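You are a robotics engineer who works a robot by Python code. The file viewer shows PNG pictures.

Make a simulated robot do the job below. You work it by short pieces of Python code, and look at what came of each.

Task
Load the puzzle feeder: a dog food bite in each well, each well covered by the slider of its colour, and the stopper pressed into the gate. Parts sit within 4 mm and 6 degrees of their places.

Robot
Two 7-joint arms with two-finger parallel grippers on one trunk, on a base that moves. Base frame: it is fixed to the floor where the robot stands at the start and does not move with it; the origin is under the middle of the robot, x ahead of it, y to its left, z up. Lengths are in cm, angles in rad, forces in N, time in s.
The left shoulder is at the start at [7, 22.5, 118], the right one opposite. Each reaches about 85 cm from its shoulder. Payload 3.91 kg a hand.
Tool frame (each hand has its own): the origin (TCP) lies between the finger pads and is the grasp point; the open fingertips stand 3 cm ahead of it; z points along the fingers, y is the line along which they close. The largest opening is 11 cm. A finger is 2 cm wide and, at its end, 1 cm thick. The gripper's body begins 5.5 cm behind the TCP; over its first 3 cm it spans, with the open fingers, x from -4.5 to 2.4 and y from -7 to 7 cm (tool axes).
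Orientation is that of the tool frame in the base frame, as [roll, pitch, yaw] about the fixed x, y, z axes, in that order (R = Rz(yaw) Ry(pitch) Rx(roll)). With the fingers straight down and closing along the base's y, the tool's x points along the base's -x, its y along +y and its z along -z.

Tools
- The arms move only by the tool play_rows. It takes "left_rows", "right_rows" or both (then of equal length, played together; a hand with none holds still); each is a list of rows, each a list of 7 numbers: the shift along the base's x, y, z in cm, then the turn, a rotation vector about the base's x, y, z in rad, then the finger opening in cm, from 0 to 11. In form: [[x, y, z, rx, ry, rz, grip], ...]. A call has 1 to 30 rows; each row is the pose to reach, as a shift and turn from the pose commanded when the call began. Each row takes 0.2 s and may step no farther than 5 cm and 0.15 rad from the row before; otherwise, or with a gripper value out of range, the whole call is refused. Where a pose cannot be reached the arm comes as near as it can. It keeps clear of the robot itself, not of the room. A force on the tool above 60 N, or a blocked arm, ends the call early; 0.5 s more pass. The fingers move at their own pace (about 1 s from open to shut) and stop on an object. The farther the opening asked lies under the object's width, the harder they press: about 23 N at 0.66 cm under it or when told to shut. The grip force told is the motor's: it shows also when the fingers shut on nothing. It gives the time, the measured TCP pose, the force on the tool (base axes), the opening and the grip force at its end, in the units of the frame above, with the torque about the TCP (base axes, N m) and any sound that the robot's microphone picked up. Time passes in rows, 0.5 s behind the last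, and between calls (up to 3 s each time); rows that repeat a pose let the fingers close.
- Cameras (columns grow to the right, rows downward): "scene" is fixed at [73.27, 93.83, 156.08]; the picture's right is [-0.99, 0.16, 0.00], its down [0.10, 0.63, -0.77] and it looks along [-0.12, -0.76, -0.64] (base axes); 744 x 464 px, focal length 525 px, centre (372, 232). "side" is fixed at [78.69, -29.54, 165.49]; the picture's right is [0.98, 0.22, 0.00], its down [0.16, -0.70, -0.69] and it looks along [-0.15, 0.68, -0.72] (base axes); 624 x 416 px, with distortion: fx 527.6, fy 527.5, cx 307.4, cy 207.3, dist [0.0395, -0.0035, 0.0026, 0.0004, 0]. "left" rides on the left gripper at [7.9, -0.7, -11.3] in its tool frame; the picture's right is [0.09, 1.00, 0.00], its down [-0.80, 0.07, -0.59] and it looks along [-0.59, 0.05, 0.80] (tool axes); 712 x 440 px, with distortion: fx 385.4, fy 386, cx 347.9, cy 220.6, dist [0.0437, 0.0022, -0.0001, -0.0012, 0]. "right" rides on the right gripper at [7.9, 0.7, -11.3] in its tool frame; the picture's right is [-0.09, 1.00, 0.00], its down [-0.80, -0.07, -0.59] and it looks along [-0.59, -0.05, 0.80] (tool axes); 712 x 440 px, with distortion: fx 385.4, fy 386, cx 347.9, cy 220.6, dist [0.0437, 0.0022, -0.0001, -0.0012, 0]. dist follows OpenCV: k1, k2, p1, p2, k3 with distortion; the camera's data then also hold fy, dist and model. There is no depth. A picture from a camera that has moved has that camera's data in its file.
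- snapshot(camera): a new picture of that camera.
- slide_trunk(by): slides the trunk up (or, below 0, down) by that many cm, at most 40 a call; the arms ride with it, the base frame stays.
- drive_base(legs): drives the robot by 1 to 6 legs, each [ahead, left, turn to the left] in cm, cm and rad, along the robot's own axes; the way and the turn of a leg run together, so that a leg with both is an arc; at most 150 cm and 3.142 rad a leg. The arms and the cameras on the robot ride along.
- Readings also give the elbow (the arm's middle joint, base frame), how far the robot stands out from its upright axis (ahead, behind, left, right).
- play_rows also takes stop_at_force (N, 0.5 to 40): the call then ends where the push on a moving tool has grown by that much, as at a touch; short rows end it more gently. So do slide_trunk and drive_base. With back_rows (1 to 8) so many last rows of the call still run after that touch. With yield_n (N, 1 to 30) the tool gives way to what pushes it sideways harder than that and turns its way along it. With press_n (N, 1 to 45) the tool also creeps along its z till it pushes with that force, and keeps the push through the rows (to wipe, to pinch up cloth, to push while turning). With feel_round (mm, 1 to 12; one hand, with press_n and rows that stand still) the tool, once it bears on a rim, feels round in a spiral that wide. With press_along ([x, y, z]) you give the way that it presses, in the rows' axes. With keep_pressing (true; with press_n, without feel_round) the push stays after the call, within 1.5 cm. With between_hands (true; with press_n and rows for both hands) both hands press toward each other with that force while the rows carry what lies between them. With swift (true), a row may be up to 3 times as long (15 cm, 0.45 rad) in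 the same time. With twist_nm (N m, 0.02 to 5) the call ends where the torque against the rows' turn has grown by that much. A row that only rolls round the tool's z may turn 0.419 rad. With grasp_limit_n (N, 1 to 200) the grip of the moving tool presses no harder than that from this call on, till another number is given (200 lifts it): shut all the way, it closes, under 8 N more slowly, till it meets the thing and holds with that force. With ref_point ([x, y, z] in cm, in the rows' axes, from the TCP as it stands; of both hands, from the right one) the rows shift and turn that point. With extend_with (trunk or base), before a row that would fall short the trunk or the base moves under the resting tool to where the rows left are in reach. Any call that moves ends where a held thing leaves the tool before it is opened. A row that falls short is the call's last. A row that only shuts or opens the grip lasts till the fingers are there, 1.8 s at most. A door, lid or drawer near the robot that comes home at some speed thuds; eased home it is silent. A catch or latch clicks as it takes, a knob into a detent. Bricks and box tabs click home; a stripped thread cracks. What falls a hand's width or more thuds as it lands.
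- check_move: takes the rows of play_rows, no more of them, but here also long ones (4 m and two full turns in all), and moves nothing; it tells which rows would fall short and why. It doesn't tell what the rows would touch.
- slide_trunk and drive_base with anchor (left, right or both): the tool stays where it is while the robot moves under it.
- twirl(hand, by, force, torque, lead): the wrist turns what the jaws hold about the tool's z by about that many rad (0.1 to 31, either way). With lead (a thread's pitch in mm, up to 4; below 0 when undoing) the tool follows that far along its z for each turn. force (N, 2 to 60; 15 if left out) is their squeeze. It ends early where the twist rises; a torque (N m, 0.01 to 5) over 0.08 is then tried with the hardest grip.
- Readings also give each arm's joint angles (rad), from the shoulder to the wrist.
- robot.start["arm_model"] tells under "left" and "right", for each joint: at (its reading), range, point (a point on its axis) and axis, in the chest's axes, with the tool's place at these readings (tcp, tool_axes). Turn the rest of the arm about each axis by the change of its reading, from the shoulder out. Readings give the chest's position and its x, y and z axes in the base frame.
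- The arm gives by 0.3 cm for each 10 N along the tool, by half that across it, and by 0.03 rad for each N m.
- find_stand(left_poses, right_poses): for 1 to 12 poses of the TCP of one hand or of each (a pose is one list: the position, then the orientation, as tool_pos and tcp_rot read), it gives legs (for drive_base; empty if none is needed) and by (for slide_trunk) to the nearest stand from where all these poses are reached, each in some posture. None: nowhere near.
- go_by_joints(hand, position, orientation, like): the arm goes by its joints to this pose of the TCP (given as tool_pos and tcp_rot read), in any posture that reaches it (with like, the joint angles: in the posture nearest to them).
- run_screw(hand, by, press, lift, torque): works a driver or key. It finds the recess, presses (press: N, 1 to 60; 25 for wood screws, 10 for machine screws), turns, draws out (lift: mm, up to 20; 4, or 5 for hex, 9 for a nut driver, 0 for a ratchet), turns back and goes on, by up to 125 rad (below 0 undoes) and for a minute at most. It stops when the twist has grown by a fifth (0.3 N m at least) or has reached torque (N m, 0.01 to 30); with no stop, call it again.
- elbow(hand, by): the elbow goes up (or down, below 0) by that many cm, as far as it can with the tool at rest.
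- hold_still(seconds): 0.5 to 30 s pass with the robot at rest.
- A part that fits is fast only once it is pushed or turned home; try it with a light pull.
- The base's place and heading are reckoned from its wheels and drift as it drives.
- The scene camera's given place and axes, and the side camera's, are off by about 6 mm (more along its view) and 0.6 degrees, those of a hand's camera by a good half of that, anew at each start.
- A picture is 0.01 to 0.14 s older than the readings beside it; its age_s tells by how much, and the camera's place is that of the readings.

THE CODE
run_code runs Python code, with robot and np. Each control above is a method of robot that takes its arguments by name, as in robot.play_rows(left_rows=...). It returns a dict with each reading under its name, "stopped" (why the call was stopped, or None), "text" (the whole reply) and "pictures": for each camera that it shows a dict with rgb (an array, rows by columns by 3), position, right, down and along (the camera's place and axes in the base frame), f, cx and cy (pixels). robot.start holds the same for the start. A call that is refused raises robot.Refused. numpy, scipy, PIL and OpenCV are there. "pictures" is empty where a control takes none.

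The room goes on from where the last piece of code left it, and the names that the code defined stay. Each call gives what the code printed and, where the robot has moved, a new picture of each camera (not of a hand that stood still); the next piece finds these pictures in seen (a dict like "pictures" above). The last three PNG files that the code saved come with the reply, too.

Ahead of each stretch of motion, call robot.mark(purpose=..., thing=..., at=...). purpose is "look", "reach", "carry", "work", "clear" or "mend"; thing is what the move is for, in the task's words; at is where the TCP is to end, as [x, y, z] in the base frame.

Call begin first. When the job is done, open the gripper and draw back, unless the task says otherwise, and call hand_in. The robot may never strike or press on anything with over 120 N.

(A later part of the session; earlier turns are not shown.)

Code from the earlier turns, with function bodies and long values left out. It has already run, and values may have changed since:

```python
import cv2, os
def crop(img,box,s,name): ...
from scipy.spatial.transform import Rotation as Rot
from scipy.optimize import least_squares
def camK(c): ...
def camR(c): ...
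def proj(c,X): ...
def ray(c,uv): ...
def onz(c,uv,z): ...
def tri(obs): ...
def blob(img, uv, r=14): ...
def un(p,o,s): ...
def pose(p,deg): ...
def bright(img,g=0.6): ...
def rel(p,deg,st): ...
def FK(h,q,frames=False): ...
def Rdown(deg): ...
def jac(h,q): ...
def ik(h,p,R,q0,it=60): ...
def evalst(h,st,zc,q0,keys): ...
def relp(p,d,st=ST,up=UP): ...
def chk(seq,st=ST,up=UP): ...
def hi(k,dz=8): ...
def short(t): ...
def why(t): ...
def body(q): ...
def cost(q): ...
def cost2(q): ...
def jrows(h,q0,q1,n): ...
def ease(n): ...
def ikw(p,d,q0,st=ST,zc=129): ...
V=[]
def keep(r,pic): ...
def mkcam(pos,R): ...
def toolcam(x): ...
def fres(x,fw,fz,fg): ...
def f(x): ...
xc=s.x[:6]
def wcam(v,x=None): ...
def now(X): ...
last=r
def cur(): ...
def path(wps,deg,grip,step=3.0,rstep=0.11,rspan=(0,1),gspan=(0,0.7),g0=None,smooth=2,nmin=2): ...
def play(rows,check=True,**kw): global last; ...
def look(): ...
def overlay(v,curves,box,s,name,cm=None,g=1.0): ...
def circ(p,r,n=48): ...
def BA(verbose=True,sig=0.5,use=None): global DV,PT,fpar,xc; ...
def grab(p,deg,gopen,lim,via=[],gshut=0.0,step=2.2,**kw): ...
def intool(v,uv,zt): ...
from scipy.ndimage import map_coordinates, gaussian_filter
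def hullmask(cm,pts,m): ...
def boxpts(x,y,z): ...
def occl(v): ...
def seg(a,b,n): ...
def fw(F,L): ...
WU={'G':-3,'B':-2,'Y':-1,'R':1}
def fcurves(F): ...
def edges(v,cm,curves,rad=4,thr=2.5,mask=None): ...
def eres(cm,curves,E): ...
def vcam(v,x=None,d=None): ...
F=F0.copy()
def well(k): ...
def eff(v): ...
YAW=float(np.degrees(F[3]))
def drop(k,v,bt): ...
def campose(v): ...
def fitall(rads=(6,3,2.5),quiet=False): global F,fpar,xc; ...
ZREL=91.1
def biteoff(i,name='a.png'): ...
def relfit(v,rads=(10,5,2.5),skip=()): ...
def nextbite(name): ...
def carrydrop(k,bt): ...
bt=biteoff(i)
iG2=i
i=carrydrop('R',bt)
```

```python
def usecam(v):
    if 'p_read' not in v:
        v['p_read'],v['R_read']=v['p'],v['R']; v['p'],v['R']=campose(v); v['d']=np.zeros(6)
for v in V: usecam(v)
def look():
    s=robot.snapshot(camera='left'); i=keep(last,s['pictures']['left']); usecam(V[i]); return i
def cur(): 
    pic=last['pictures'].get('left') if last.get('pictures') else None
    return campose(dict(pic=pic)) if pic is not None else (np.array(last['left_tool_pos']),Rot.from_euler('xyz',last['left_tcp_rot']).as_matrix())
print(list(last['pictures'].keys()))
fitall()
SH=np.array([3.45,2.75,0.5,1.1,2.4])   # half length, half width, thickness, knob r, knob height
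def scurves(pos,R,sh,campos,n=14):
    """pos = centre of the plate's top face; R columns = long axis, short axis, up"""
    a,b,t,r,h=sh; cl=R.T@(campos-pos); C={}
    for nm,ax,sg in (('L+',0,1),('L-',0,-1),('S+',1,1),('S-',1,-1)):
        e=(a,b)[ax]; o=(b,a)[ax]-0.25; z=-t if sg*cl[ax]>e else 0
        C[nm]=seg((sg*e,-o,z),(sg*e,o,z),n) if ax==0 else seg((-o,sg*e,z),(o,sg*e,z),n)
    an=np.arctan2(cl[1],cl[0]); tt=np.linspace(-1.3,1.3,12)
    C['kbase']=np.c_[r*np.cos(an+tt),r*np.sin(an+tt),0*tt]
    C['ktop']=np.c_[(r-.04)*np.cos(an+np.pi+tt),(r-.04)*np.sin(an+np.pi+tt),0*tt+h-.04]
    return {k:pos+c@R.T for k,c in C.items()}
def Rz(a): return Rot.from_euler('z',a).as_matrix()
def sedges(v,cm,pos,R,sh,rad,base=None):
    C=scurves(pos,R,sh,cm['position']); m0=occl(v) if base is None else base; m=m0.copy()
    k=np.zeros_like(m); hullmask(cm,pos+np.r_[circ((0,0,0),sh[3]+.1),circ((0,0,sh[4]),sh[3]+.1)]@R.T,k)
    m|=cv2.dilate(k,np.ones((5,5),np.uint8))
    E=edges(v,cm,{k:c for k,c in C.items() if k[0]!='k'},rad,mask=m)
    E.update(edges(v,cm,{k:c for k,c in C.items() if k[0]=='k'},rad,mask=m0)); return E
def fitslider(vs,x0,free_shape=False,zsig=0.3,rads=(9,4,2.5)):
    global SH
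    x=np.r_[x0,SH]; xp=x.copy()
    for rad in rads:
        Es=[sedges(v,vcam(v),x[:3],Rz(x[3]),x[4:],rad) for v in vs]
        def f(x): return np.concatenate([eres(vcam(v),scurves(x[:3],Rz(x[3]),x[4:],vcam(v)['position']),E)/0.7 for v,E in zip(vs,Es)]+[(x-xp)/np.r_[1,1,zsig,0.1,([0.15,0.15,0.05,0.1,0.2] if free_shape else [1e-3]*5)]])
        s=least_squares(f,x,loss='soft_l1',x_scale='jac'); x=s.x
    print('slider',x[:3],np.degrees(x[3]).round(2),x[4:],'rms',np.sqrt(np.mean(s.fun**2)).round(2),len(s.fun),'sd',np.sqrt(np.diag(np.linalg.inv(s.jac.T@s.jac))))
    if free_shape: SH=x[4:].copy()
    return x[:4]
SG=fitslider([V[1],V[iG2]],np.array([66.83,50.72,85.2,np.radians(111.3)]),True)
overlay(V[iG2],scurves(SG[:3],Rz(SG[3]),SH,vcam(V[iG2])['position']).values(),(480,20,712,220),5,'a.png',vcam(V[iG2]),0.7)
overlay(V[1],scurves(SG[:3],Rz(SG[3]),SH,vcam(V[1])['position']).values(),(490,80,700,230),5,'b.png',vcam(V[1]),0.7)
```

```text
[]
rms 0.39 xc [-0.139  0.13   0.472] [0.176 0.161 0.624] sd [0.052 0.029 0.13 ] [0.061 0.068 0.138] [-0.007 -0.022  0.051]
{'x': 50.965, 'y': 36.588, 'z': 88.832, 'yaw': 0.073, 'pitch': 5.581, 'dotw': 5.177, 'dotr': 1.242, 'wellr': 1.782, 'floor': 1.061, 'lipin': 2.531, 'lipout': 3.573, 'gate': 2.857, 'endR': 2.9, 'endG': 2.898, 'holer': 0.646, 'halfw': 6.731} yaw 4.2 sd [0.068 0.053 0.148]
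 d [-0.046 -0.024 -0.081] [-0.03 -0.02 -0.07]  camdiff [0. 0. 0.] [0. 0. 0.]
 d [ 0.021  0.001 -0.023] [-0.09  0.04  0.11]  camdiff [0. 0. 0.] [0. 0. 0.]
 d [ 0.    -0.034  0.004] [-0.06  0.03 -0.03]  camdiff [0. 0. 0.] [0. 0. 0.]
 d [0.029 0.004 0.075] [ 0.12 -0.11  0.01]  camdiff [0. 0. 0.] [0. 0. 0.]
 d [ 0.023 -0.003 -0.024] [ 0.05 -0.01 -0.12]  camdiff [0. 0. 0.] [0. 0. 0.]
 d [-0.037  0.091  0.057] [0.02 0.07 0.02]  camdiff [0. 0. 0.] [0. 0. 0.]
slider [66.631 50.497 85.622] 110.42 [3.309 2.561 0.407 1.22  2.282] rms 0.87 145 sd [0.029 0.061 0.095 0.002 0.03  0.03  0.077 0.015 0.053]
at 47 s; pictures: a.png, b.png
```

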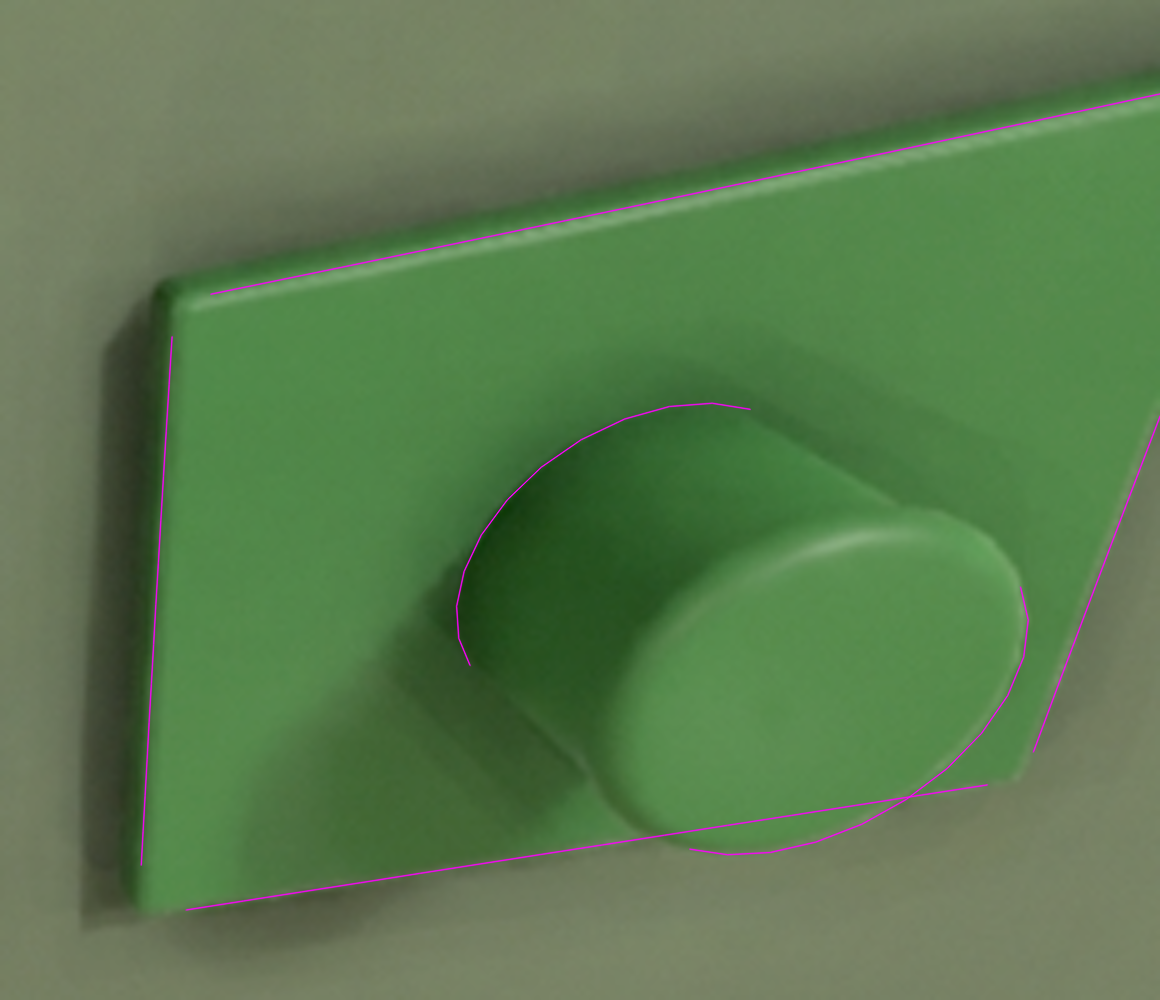

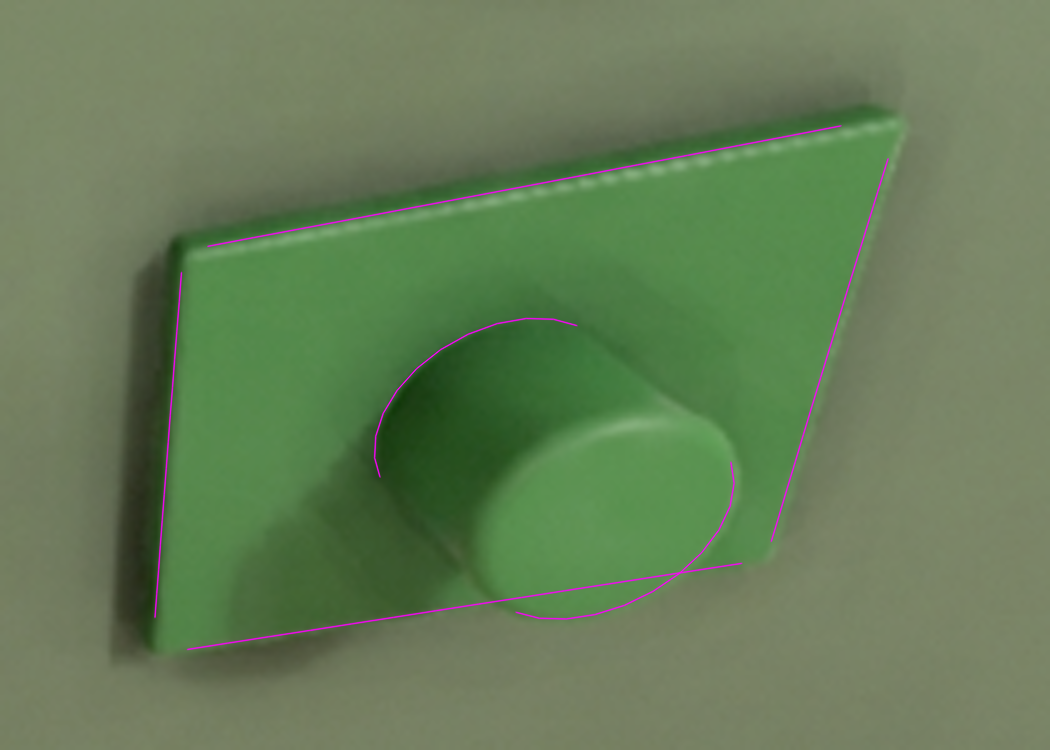

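```python
def chroma(v):
    if 'ch' not in v:
        im=gaussian_filter(v['pic']['rgb'].astype(float),(0.6,0.6,0))+4
        v['ch']=dict(pic=v['pic'],sm=300*im/im.sum(2,keepdims=True))
    return v['ch']
def sedges(v,cm,pos,R,sh,rad,base=None):
    C=scurves(pos,R,sh,cm['position']); m0=occl(v) if base is None else base; m=m0.copy()
    k=np.zeros_like(m); hullmask(cm,pos+np.r_[circ((0,0,0),sh[3]+.1),circ((0,0,sh[4]),sh[3]+.1)]@R.T,k)
    m|=cv2.dilate(k,np.ones((5,5),np.uint8))
    E=edges(chroma(v),cm,{k:c for k,c in C.items() if k[0]!='k'},rad,mask=m)
    E.update(edges(v,cm,{k:c for k,c in C.items() if k[0]=='k'},min(rad,4),mask=m0)); return E
SH=np.array([3.42,2.7,0.5,1.2,2.4])
SG=fitslider([V[1],V[iG2]],np.array([66.8,50.7,85.25,np.radians(110.6)]),True)
def cur():
    v=V[-1]
    if np.allclose(v['p_read'],last['left_tool_pos'],atol=1e-6): return v['p'].copy(),v['R'].copy()
    return np.array(last['left_tool_pos']),Rot.from_euler('xyz',last['left_tcp_rot']).as_matrix()
p,R=cur(); yawG=np.degrees(SG[3])-180
robot.mark(purpose='reach',thing='green slider',at=[round(SG[0],1),round(SG[1],1),88.7])
rows=path([[p[0],p[1]-0.2,94.6],[SG[0],SG[1],93.6]],yawG,5.0,rspan=(0.14,1),gspan=(0.2,0.8),step=2.5)
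play(rows); i=look(); print(last['left_joint angles'])
```

```text
slider [66.639 50.544 85.479] 110.11 [3.377 2.651 0.529 1.18  2.43 ] rms 0.88 144 sd [0.029 0.059 0.087 0.003 0.024 0.024 0.053 0.014 0.042]
t 50.1 pos [66.58 50.87 93.64] tilt/yaw [  0.13   0.13 -69.76] F [0.8, 0.8, -0.1] T [0.01, 0.04, 0.0] grip 5.03 0.1 stop None
[-0.147, 1.913, -1.564, 1.141, 0.194, 0.756, 0.41]
at 50 s; pictures: scene, left, side
```

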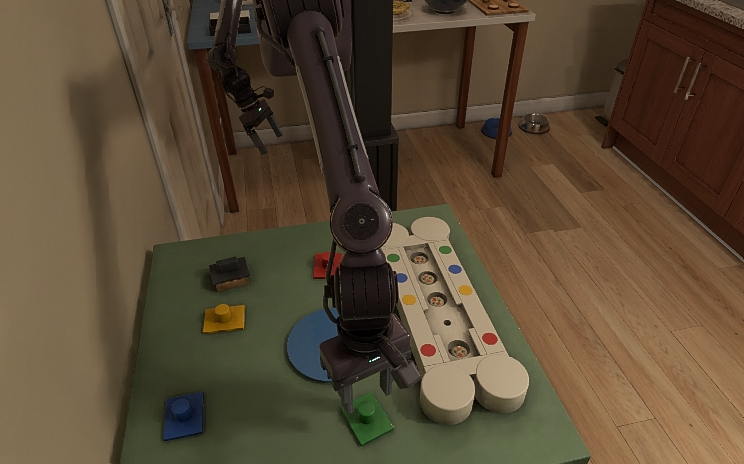

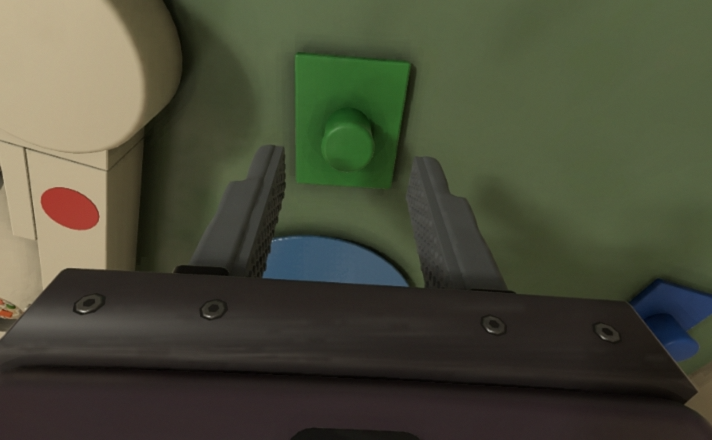

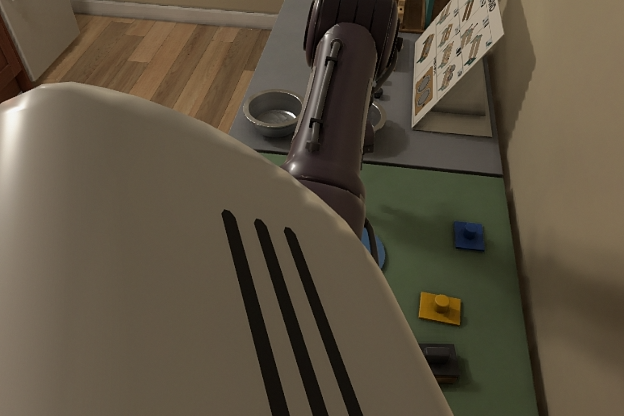

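```python
iG3=i
SG=fitslider([V[1],V[iG2],V[iG3]],SG,True)
SG1=fitslider([V[iG3]],SG,False,zsig=0.02)
overlay(V[iG3],scurves(SG[:3],Rz(SG[3]),SH,vcam(V[iG3])['position']).values(),(270,40,440,200),6,'a.png',vcam(V[iG3]),0.7)
overlay(V[iG2],scurves(SG[:3],Rz(SG[3]),SH,vcam(V[iG2])['position']).values(),(480,20,712,220),5,'b.png',vcam(V[iG2]),0.7)
```

```text
slider [66.67  50.601 85.32 ] 110.24 [3.466 2.753 0.246 1.15  2.582] rms 0.95 219 sd [0.006 0.005 0.017 0.002 0.01  0.01  0.041 0.01  0.031]
slider [66.665 50.614 85.361] 110.41 [3.466 2.753 0.246 1.15  2.582] rms 0.66 87 sd [0.008 0.012 0.03  0.003 0.001 0.001 0.001 0.001 0.001]
at 50 s; pictures: a.png, b.png
```

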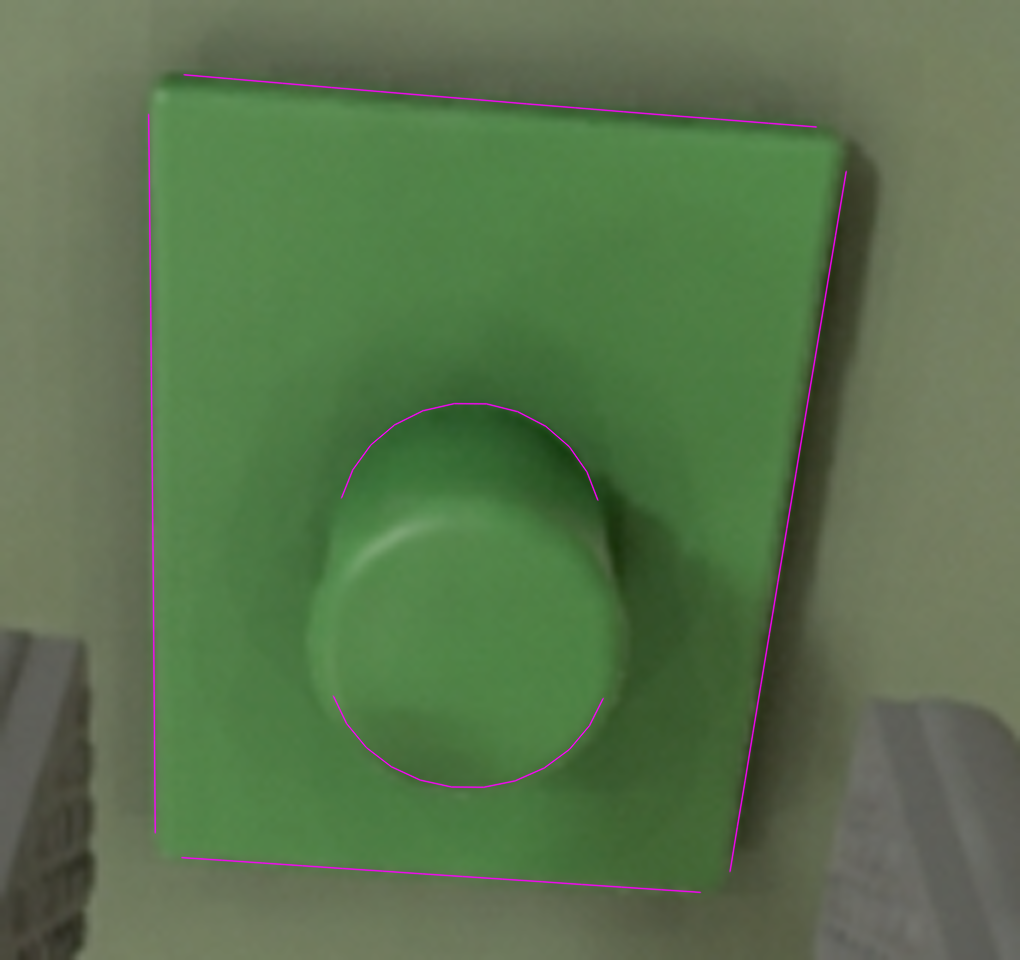

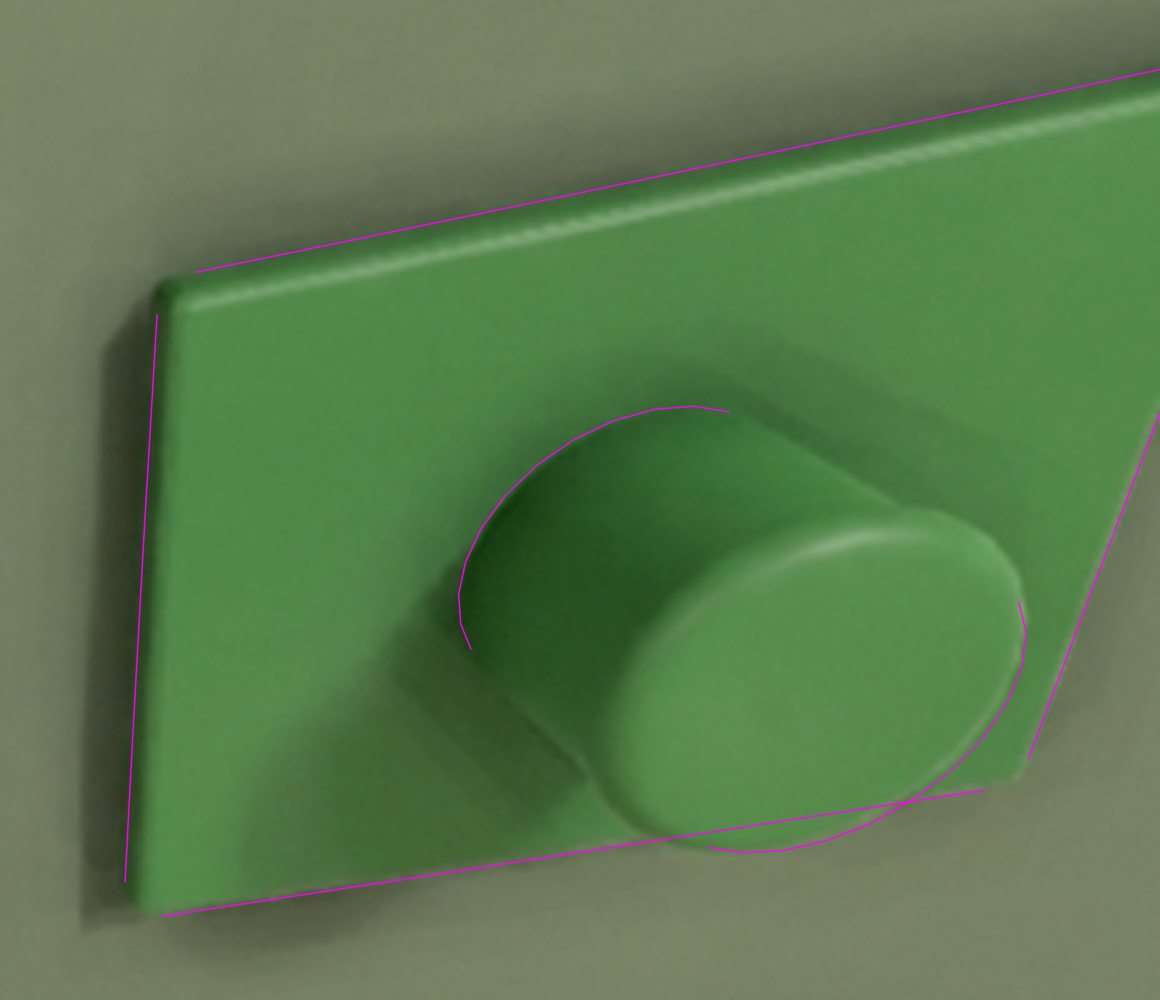

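```python
SH=np.array([3.46,2.74,0.35,1.17,2.5])
yawG=np.degrees(SG1[3])-180
grab([SG1[0],SG1[1],88.78],yawG,3.8,20,step=1.6); i=look()
SG2=fitslider([V[i]],SG1,False,zsig=0.02,rads=(6,3,2.5))
def intool(v,S):
    pe,Re=eff(v); return Re.T@(S[:3]-pe),Re.T@Rz(S[3])
HP,HR=intool(V[i],SG2); print('slider in tool',HP,HR)
overlay(V[i],scurves(SG2[:3],Rz(SG2[3]),SH,vcam(V[i])['position']).values(),(240,50,470,280),4,'a.png',vcam(V[i]),0.7)
```

```text
t 52.8 pos [66.6  50.57 88.8 ] tilt/yaw [ -0.27  -0.11 -69.25] F [-0.6, 0.3, 0.1] T [0.01, -0.01, 0.03] grip 2.4 17.7 stop None
slider [66.568 50.607 85.338] 110.27 [3.46 2.74 0.35 1.17 2.5 ] rms 0.83 60 sd [0.01  0.011 0.022 0.004 0.001 0.001 0.001 0.001 0.001]
slider in tool [ 0.089 -0.011  3.383] [[ 1.     0.004 -0.004]
 [ 0.004 -1.    -0.   ]
 [-0.004  0.    -1.   ]]
at 53 s; pictures: scene, left, side, a.png
```

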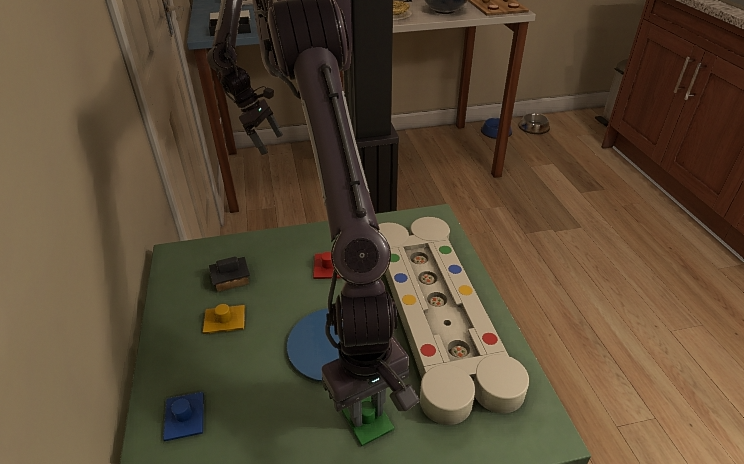

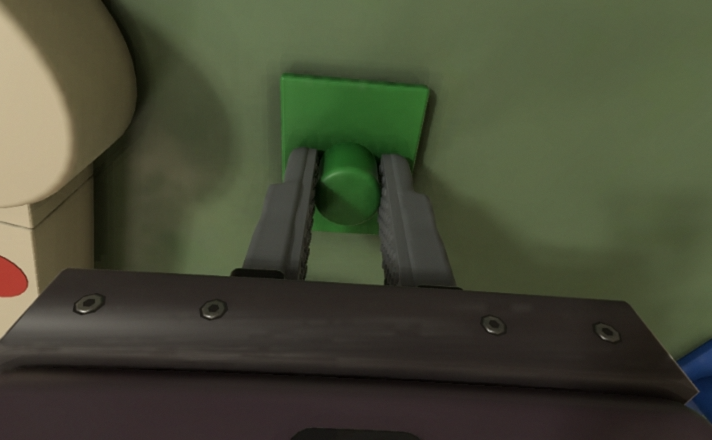

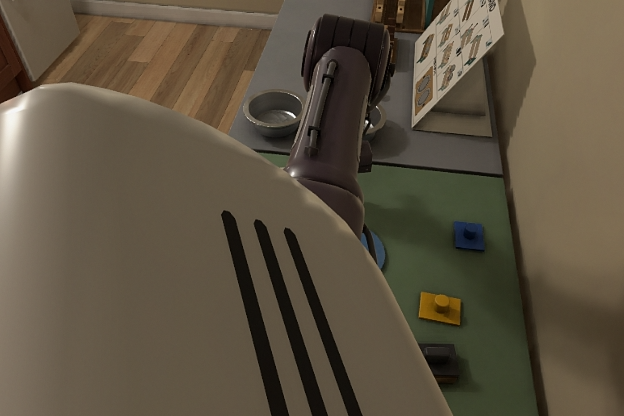

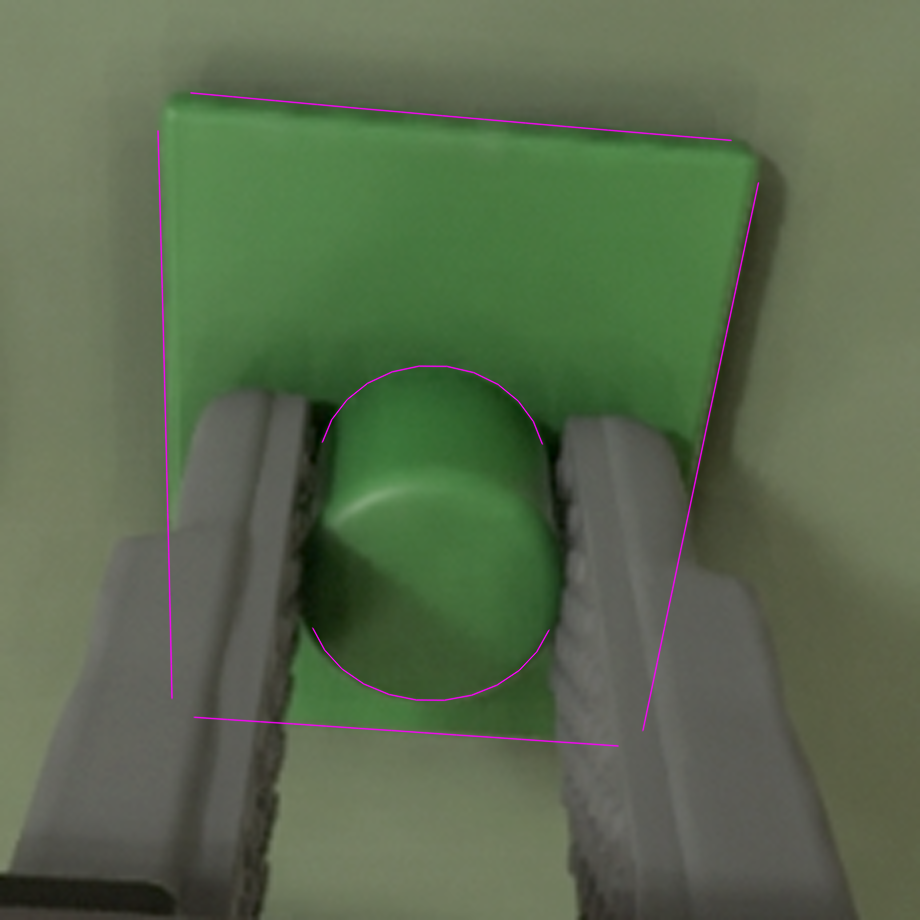

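```python
YAW=float(np.degrees(F[3]))
def toolfor(HP,HR,u=0.0,dz=0.0,w=0.0):
    """tool pose that puts the held part level at channel coordinate u, with its top face dz over the feeder's top"""
    best=None
    for a in (0,np.pi):
        Rt=Rz(F[3]+a)@HR.T
        e=np.linalg.norm(Rot.from_matrix(Rt@Rdown(YAW).T).as_rotvec())
        if best is None or e<best[0]: best=(e,Rt)
    Rt=best[1]; return fw(F,(w,u,dz))[0]-Rt@HP,Rt
def carrygate(name,zc=94.9,dz=1.0,via=[]):
    p,R=cur(); t,Rt=toolfor(HP,HR,0,dz)
    robot.mark(purpose='carry',thing=name,at=[round(float(a),1) for a in toolfor(HP,HR,0,-0.55)[0]])
    L=np.linalg.norm(t[:2]-p[:2])
    rows=path([[p[0],p[1],zc]]+via+[[t[0],t[1],zc],t],Rt,0,rspan=(0.08,0.92),step=2.8); rows.append(rows[-1])
    play(rows); i=look(); print(last['left_joint angles'])
    V[i]['held']=[HP+boxpts([-3.55,3.55],[-2.85,2.85],[-.55,0])@HR.T]
    return i
def align(i):
    global HP,HR
    v=V[i]; relfit(v); pe,Re=eff(v)
    held=v.pop('held'); base=occl(v); v['held']=held
    t=toolcam(xc); x=np.zeros(4)
    for rad in (6,3,2.5):
        E=sedges(v,t,HP+x[:3],HR@Rz(x[3]),SH,rad,base)
        s=least_squares(lambda x:np.r_[eres(t,scurves(HP+x[:3],HR@Rz(x[3]),SH,t['position']),E)/0.7,x/[.3,.3,.02,.03]],x,loss='soft_l1'); x=s.x
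    print('in-hand change',x[:3],np.degrees(x[3]).round(2),len(s.fun))
    Sp=pe+Re@(HP+x[:3]); SR=Re@HR@Rz(x[3])
    loc=Rz(F[3]).T@(Sp-F[:3]); Rl=Rz(F[3]).T@SR
    if Rl[0,0]<0: Rl=Rl@Rz(np.pi)
    print('part in feeder frame',loc,np.degrees(Rot.from_matrix(Rl).as_rotvec()).round(2))
    overlay(v,list(fcurves(F).values())+list(scurves(Sp,SR,SH,vcam(v)['position']).values()),(210,30,500,280),4,'a.png',vcam(v),0.8)
    return x
i=carrygate('green slider'); dx=align(i)
```

```text
t 56.6 pos [50.96 36.71 93.26] tilt/yaw [-0.14 -0.29  4.67] F [-0.1, -0.6, -0.4] T [0.01, 0.0, -0.01] grip 2.4 17.9 stop None
[0.387, 2.136, -2.25, 1.597, 0.23, 0.496, 1.335]
relfit d [-0.01   0.09   0.049] [-0.04 -0.    0.04] rms 0.33 243 camdiff [0. 0. 0.] [0. 0. 0.]
in-hand change [ 0.048  0.025 -0.004] -0.1 51
part in feeder frame [-0.042  0.081  0.934] [-0.21  0.02  0.16]
at 57 s; pictures: scene, left, side, a.png
```

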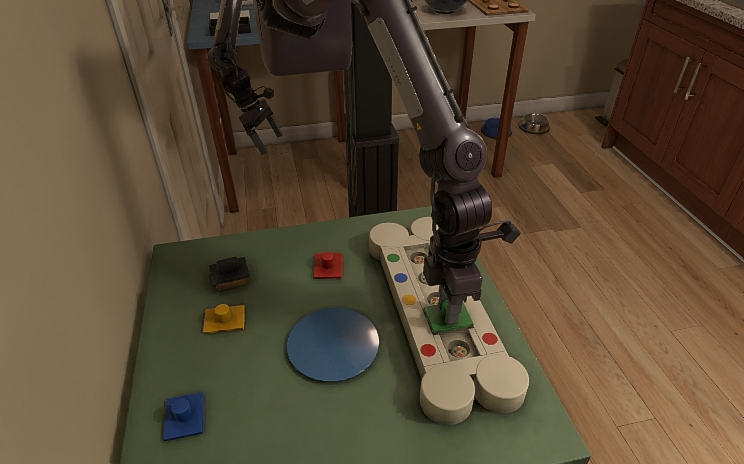

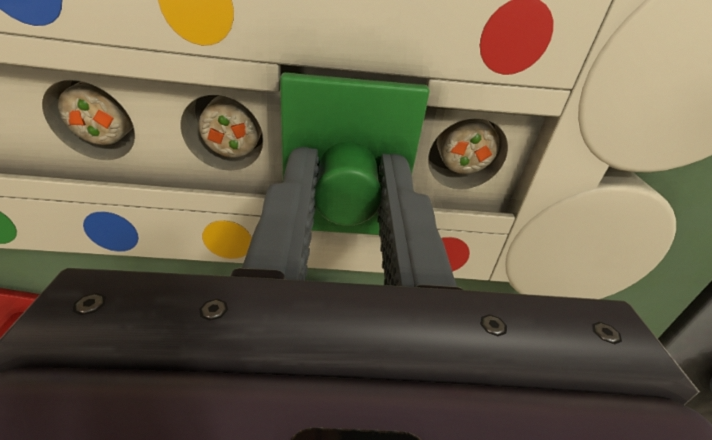

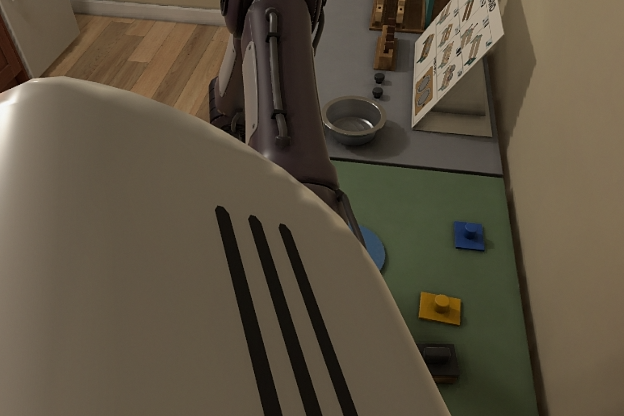

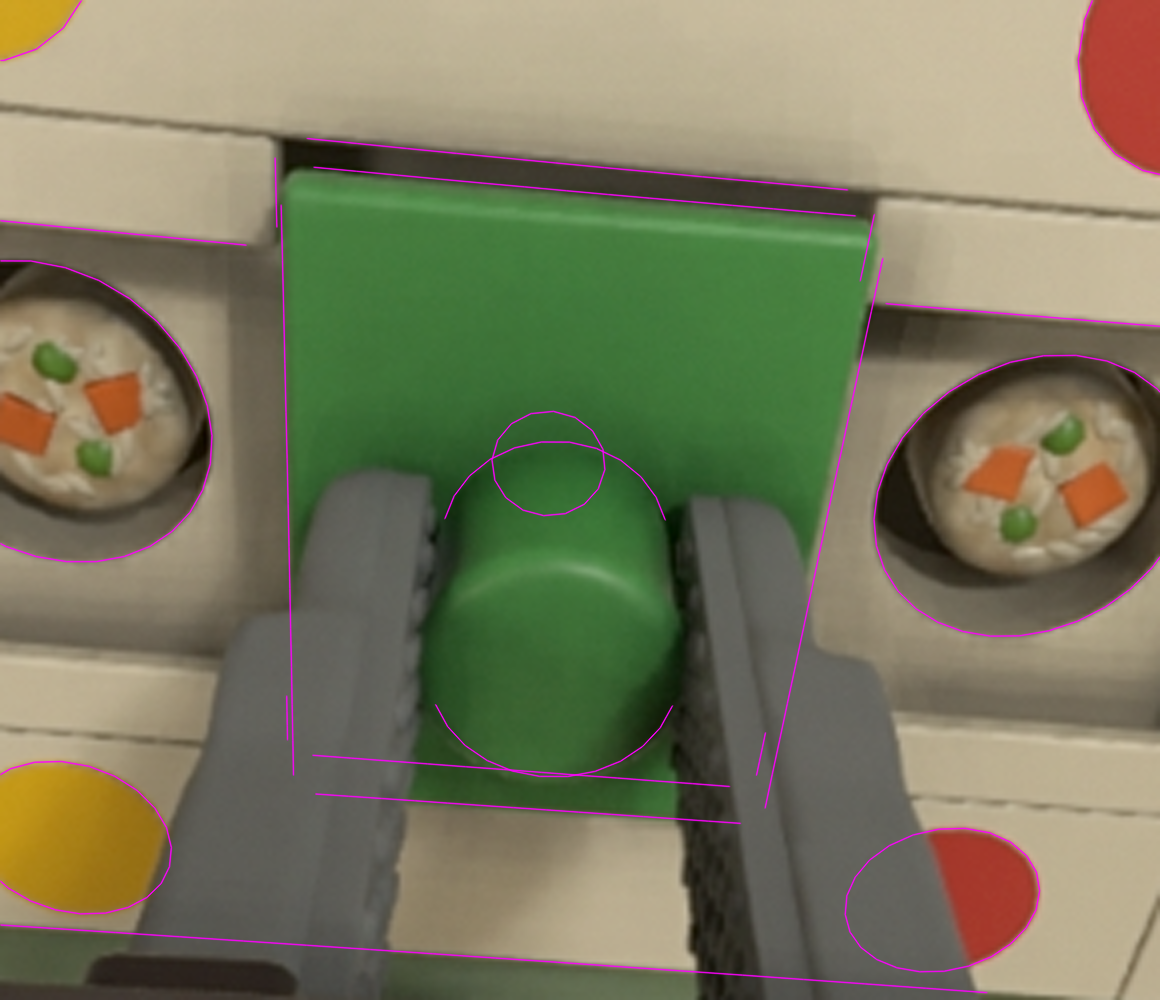

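```python
def partloc(v,HPx=None,HRx=None):
    pe,Re=eff(v); loc=Rz(F[3]).T@(pe+Re@HP-F[:3]); Rl=Rz(F[3]).T@Re@HR
    if Rl[0,0]<0: Rl=Rl@Rz(np.pi)
    return loc,Rot.from_matrix(Rl).as_rotvec()
def lower(i,ztop,force=4,dstep=0.25):
    loc,rv=partloc(V[i]); print('from',loc,np.degrees(rv).round(2))
    rvw=-Rz(F[3])@rv; pe,Re=eff(V[i])
    sh=Rz(F[3])@np.array([-loc[0],-loc[1],0])-np.cross(rvw,Re@HP); D=loc[2]-ztop
    n=int(np.ceil(D/dstep)); rows=[[sh[0],sh[1],-D*(k+1)/n,*rvw,0] for k in range(n)]
    play(rows,stop_at_force=force); j=look(); V[j]['held']=V[i]['held']; relfit(V[j]); loc,rv=partloc(V[j]); print('now',loc,np.degrees(rv).round(2)); return j
HP=HP+dx[:3]*0.5
j=lower(i,-0.75)
crop(bright(V[j]['pic']['rgb'],.8),(210,30,500,280),4,'a.png')
```

```text
from [-0.018  0.069  0.932] [-0.21  0.02  0.26]
t 58.8 pos [50.92 36.54 91.79] tilt/yaw [ 0.38 -0.04  4.39] F [-0.5, -0.3, -0.4] T [-0.05, 0.05, 0.03] grip 2.4 17.8 stop stopped in row 7 (left hand): the force on the tool changed by as much as was asked; the commanded pose now lies on the row's line, as far along as the tool got
["stopped in row 7 (left hand): the force on the tool changed by as much as was asked; the commanded pose now lies on the row's line, as far along as the tool got"]
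relfit d [-0.047 -0.016 -0.07 ] [ 0.01 -0.08 -0.  ] rms 0.26 209 camdiff [0. 0. 0.] [0. 0. 0.]
now [-0.004 -0.064 -0.465] [ 0.25 -0.03 -0.17]
at 59 s; pictures: scene, left, side, a.png
```

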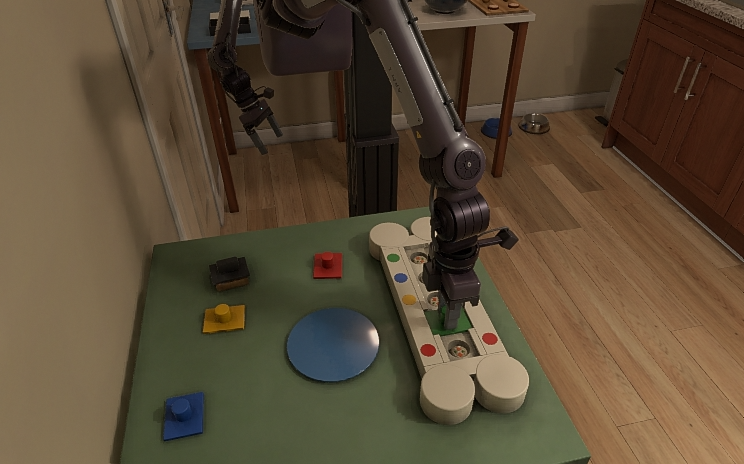

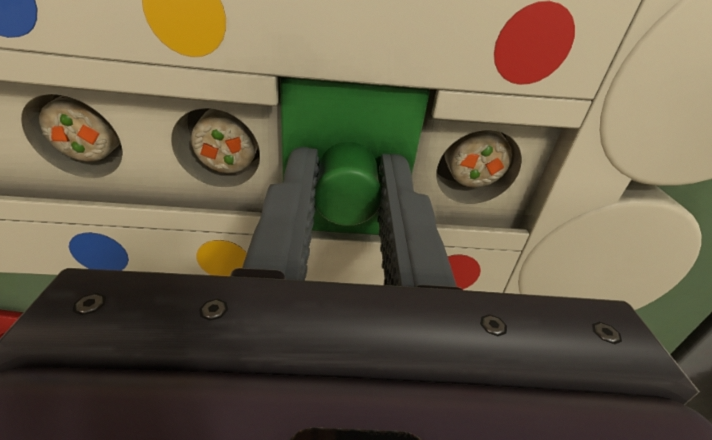

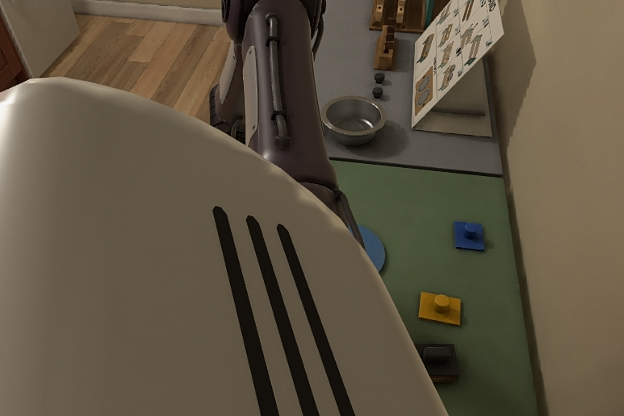

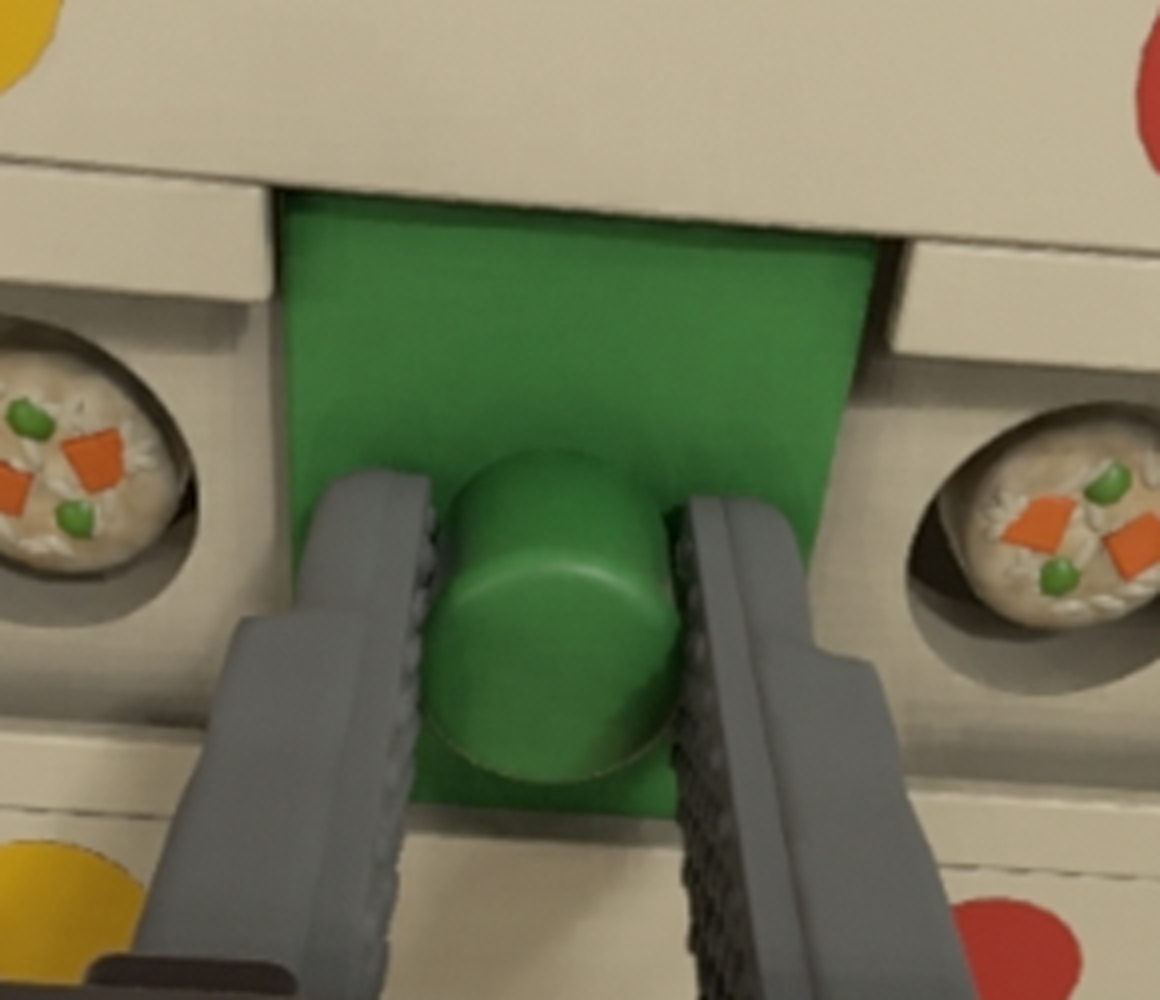

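```python
def slide(j,u,name,force=7,dz=-0.06,over=0.2):
    loc,rv=partloc(V[j]); rvw=-Rz(F[3])@rv; pe,Re=eff(V[j])
    D=u-loc[1]+np.sign(u)*over; base=Rz(F[3])@np.array([-loc[0],0,dz])-np.cross(rvw,Re@HP)
    us=[0.15,0.5]+list(np.linspace(1.0,abs(D)-0.6,max(2,int(abs(D)/1.0))))+[abs(D)-0.3,abs(D)]
    rows=[[*(base+Rz(F[3])@np.array([0,np.sign(u)*s,0])),*rvw,0] for s in us]
    robot.mark(purpose='work',thing=name,at=[round(float(a),1) for a in V[j]['p']+np.array(rows[-1][:3])])
    play(rows,stop_at_force=force); k=look(); V[k]['held']=V[j]['held']; relfit(V[k]); loc,rv=partloc(V[k]); print('now',loc,np.degrees(rv).round(2),'want',u); return k
F[4]
k=slide(j,-3*F[4],'green slider')
overlay(V[k],fcurves(F).values(),(100,0,712,300),2,'a.png',vcam(V[k]))
```

```text
t 64.9 pos [52.   24.03 91.83] tilt/yaw [ 0.32 -0.04  4.5 ] F [-1.4, -1.1, 0.4] T [-0.07, 0.03, 0.0] grip 2.39 18.1 stop stopped in row 15 (left hand): the force on the tool changed by as much as was asked; the commanded pose now lies on the row's line, as far along as the tool got
["stopped in row 15 (left hand): the force on the tool changed by as much as was asked; the commanded pose now lies on the row's line, as far along as the tool got"]
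relfit d [-0.126  0.053  0.042] [-0.01 -0.04  0.01] rms 0.49 216 camdiff [0. 0. 0.] [0. 0. 0.]
now [ -0.005 -12.469  -0.461] [ 0.38  0.23 -0.11] want -16.742241028473984
at 65 s; pictures: scene, left, side, a.png
```

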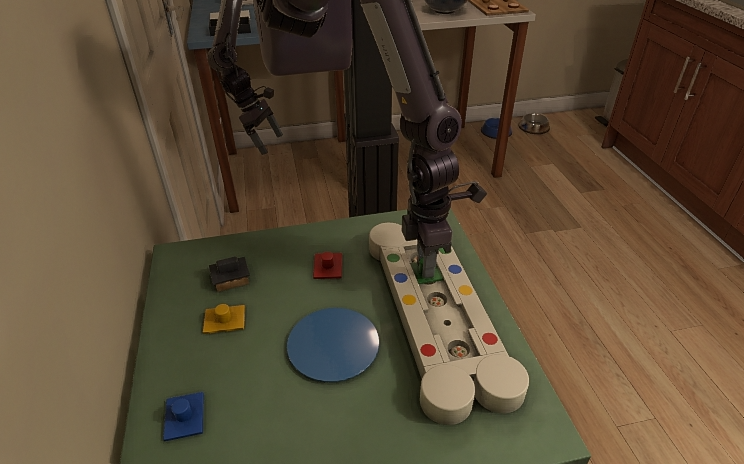

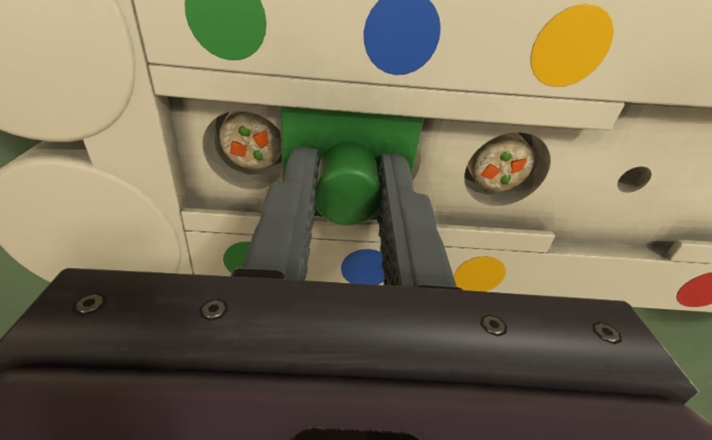

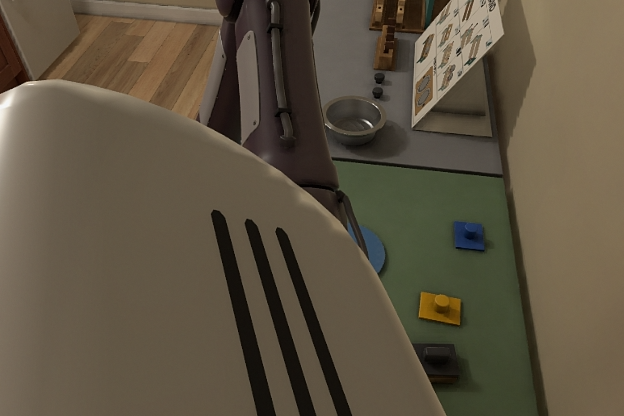

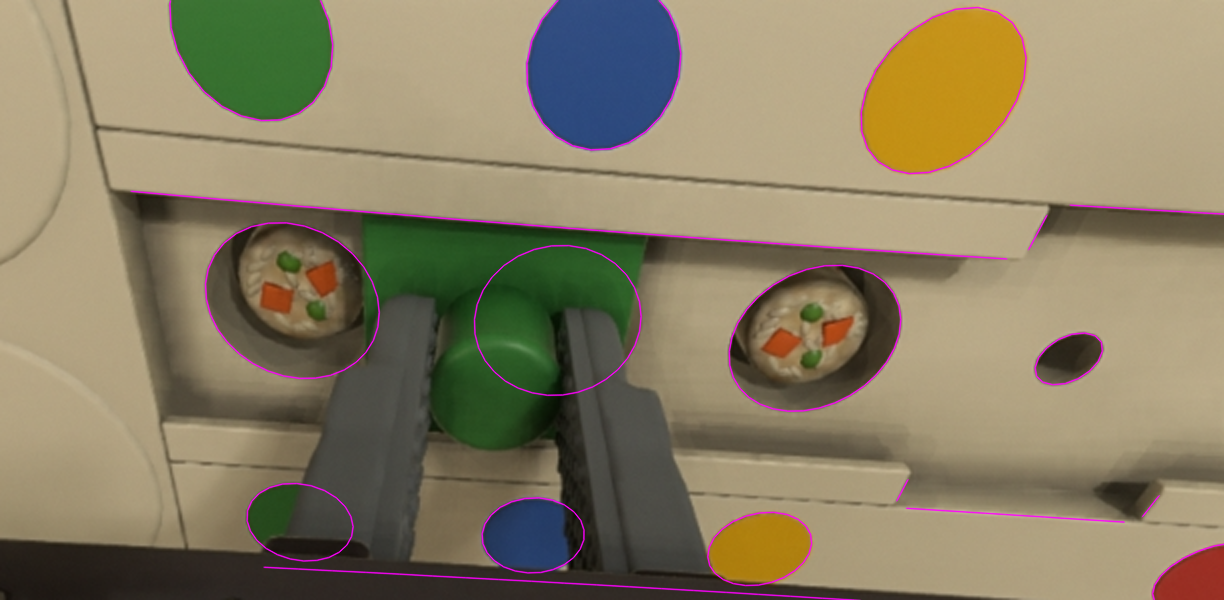

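```python
def carrots(v,X,r=30):
    uv=proj(vcam(v),X)[0]; u,w=int(uv[0]),int(uv[1])
    if not(r<u<712-r and r<w<260): return None
    sub=v['pic']['rgb'][w-r:w+r,u-r:u+r].astype(float)
    m=((sub[:,:,0]>80)&(sub[:,:,0]>1.8*sub[:,:,1])&(sub[:,:,0]>2.6*sub[:,:,2])).astype(np.uint8)
    n,l,st,cen=cv2.connectedComponentsWithStats(m)
    if n<3: return None
    o=np.argsort(-st[1:,4])[:2]+1; c_=cen[o]+[u-r,w-r]; return c_[np.argsort(c_[:,0])]
for kk in 'GBYR':
    ob=[(n,carrots(v,well(kk)-[0,0,0.5])) for n,v in enumerate(V) if n>=4 and abs(v['p'][0]-51)<3]
    ob=[(n,c_) for n,c_ in ob if c_ is not None]
    for a in (0,1):
        X,e=tri([(vcam(V[n]),c_[a]) for n,c_ in ob]); print(kk,[n for n,_ in ob],Rz(F[3]).T@(X-F[:3])-[0,WU[kk]*F[4],-F[8]],np.abs(e).max())
crop(bright(V[k]['pic']['rgb'],.8),(150,70,450,270),4,'a.png')
print(last['left_joint angles'])
```

```text
G [6, 8, 15] [ 0.066 -0.45  -0.414] 0.1
G [6, 8, 15] [-0.476  0.564 -0.42 ] 0.1
B [8, 13, 14] [ 0.084 -0.83  -0.456] 0.1
B [8, 13, 14] [-0.028  0.331 -0.444] 0.1
Y [4, 6, 8, 10, 13, 14, 15] [ 0.303 -0.464 -0.454] 0.1
Y [4, 6, 8, 10, 13, 14, 15] [-0.102  0.623 -0.44 ] 0.3
R [10, 13, 14] [-0.157 -0.29  -0.414] 0.1
R [10, 13, 14] [ 0.044  0.871 -0.474] 0.1
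[0.33, 2.215, -2.313, 2.005, 0.284, 0.182, 1.189]
at 65 s; pictures: a.png
```

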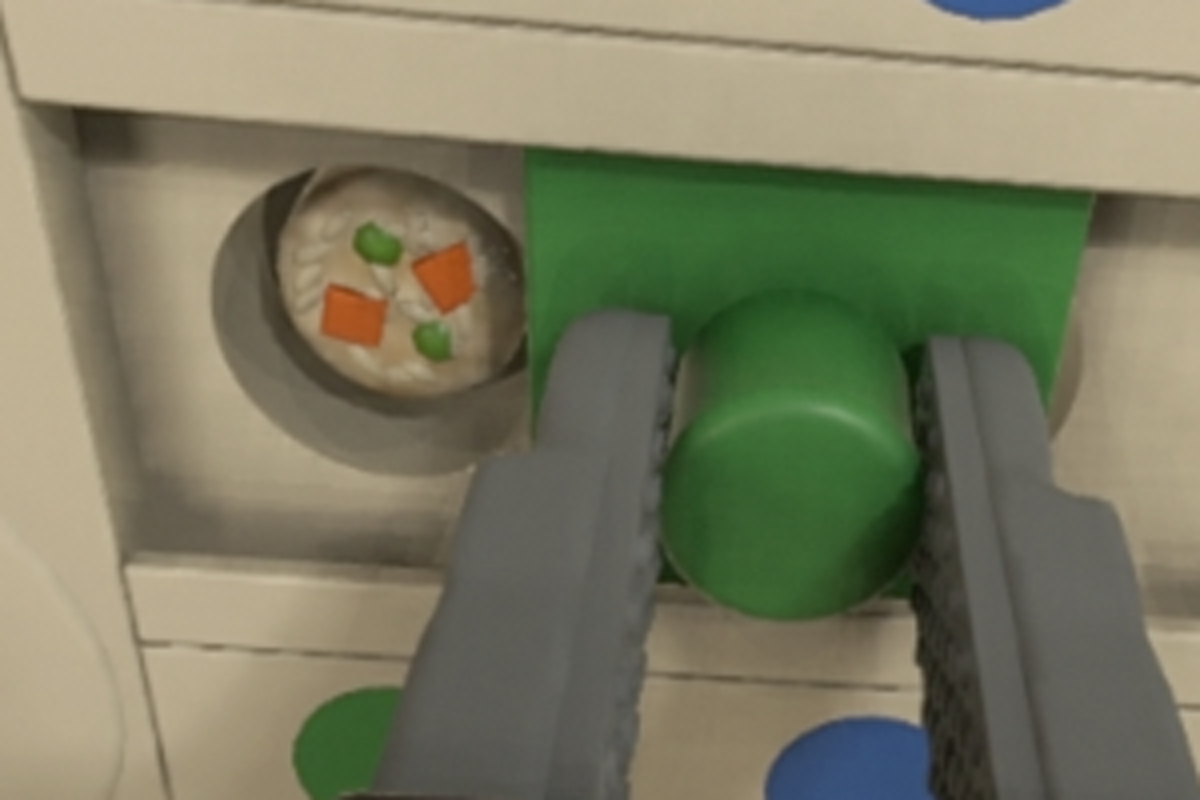

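```python
k=slide(k,-3*F[4],'green slider',force=8,dz=0.02)
overlay(V[k],fcurves(F).values(),(100,0,712,300),2,'a.png',vcam(V[k]))
```

```text
t 67.3 pos [52.25 19.82 91.92] tilt/yaw [-0.07 -0.46  4.5 ] F [-0.9, 0.1, 1.2] T [0.09, -0.01, 0.03] grip 2.4 17.6 stop None
relfit d [ 0.016 -0.032 -0.116] [-0.01 -0.12  0.05] rms 0.4 188 camdiff [0. 0. 0.] [0. 0. 0.]
now [  0.025 -16.763  -0.461] [-0.02 -0.17 -0.07] want -16.742241028473984
at 67 s; pictures: scene, left, side, a.png
```

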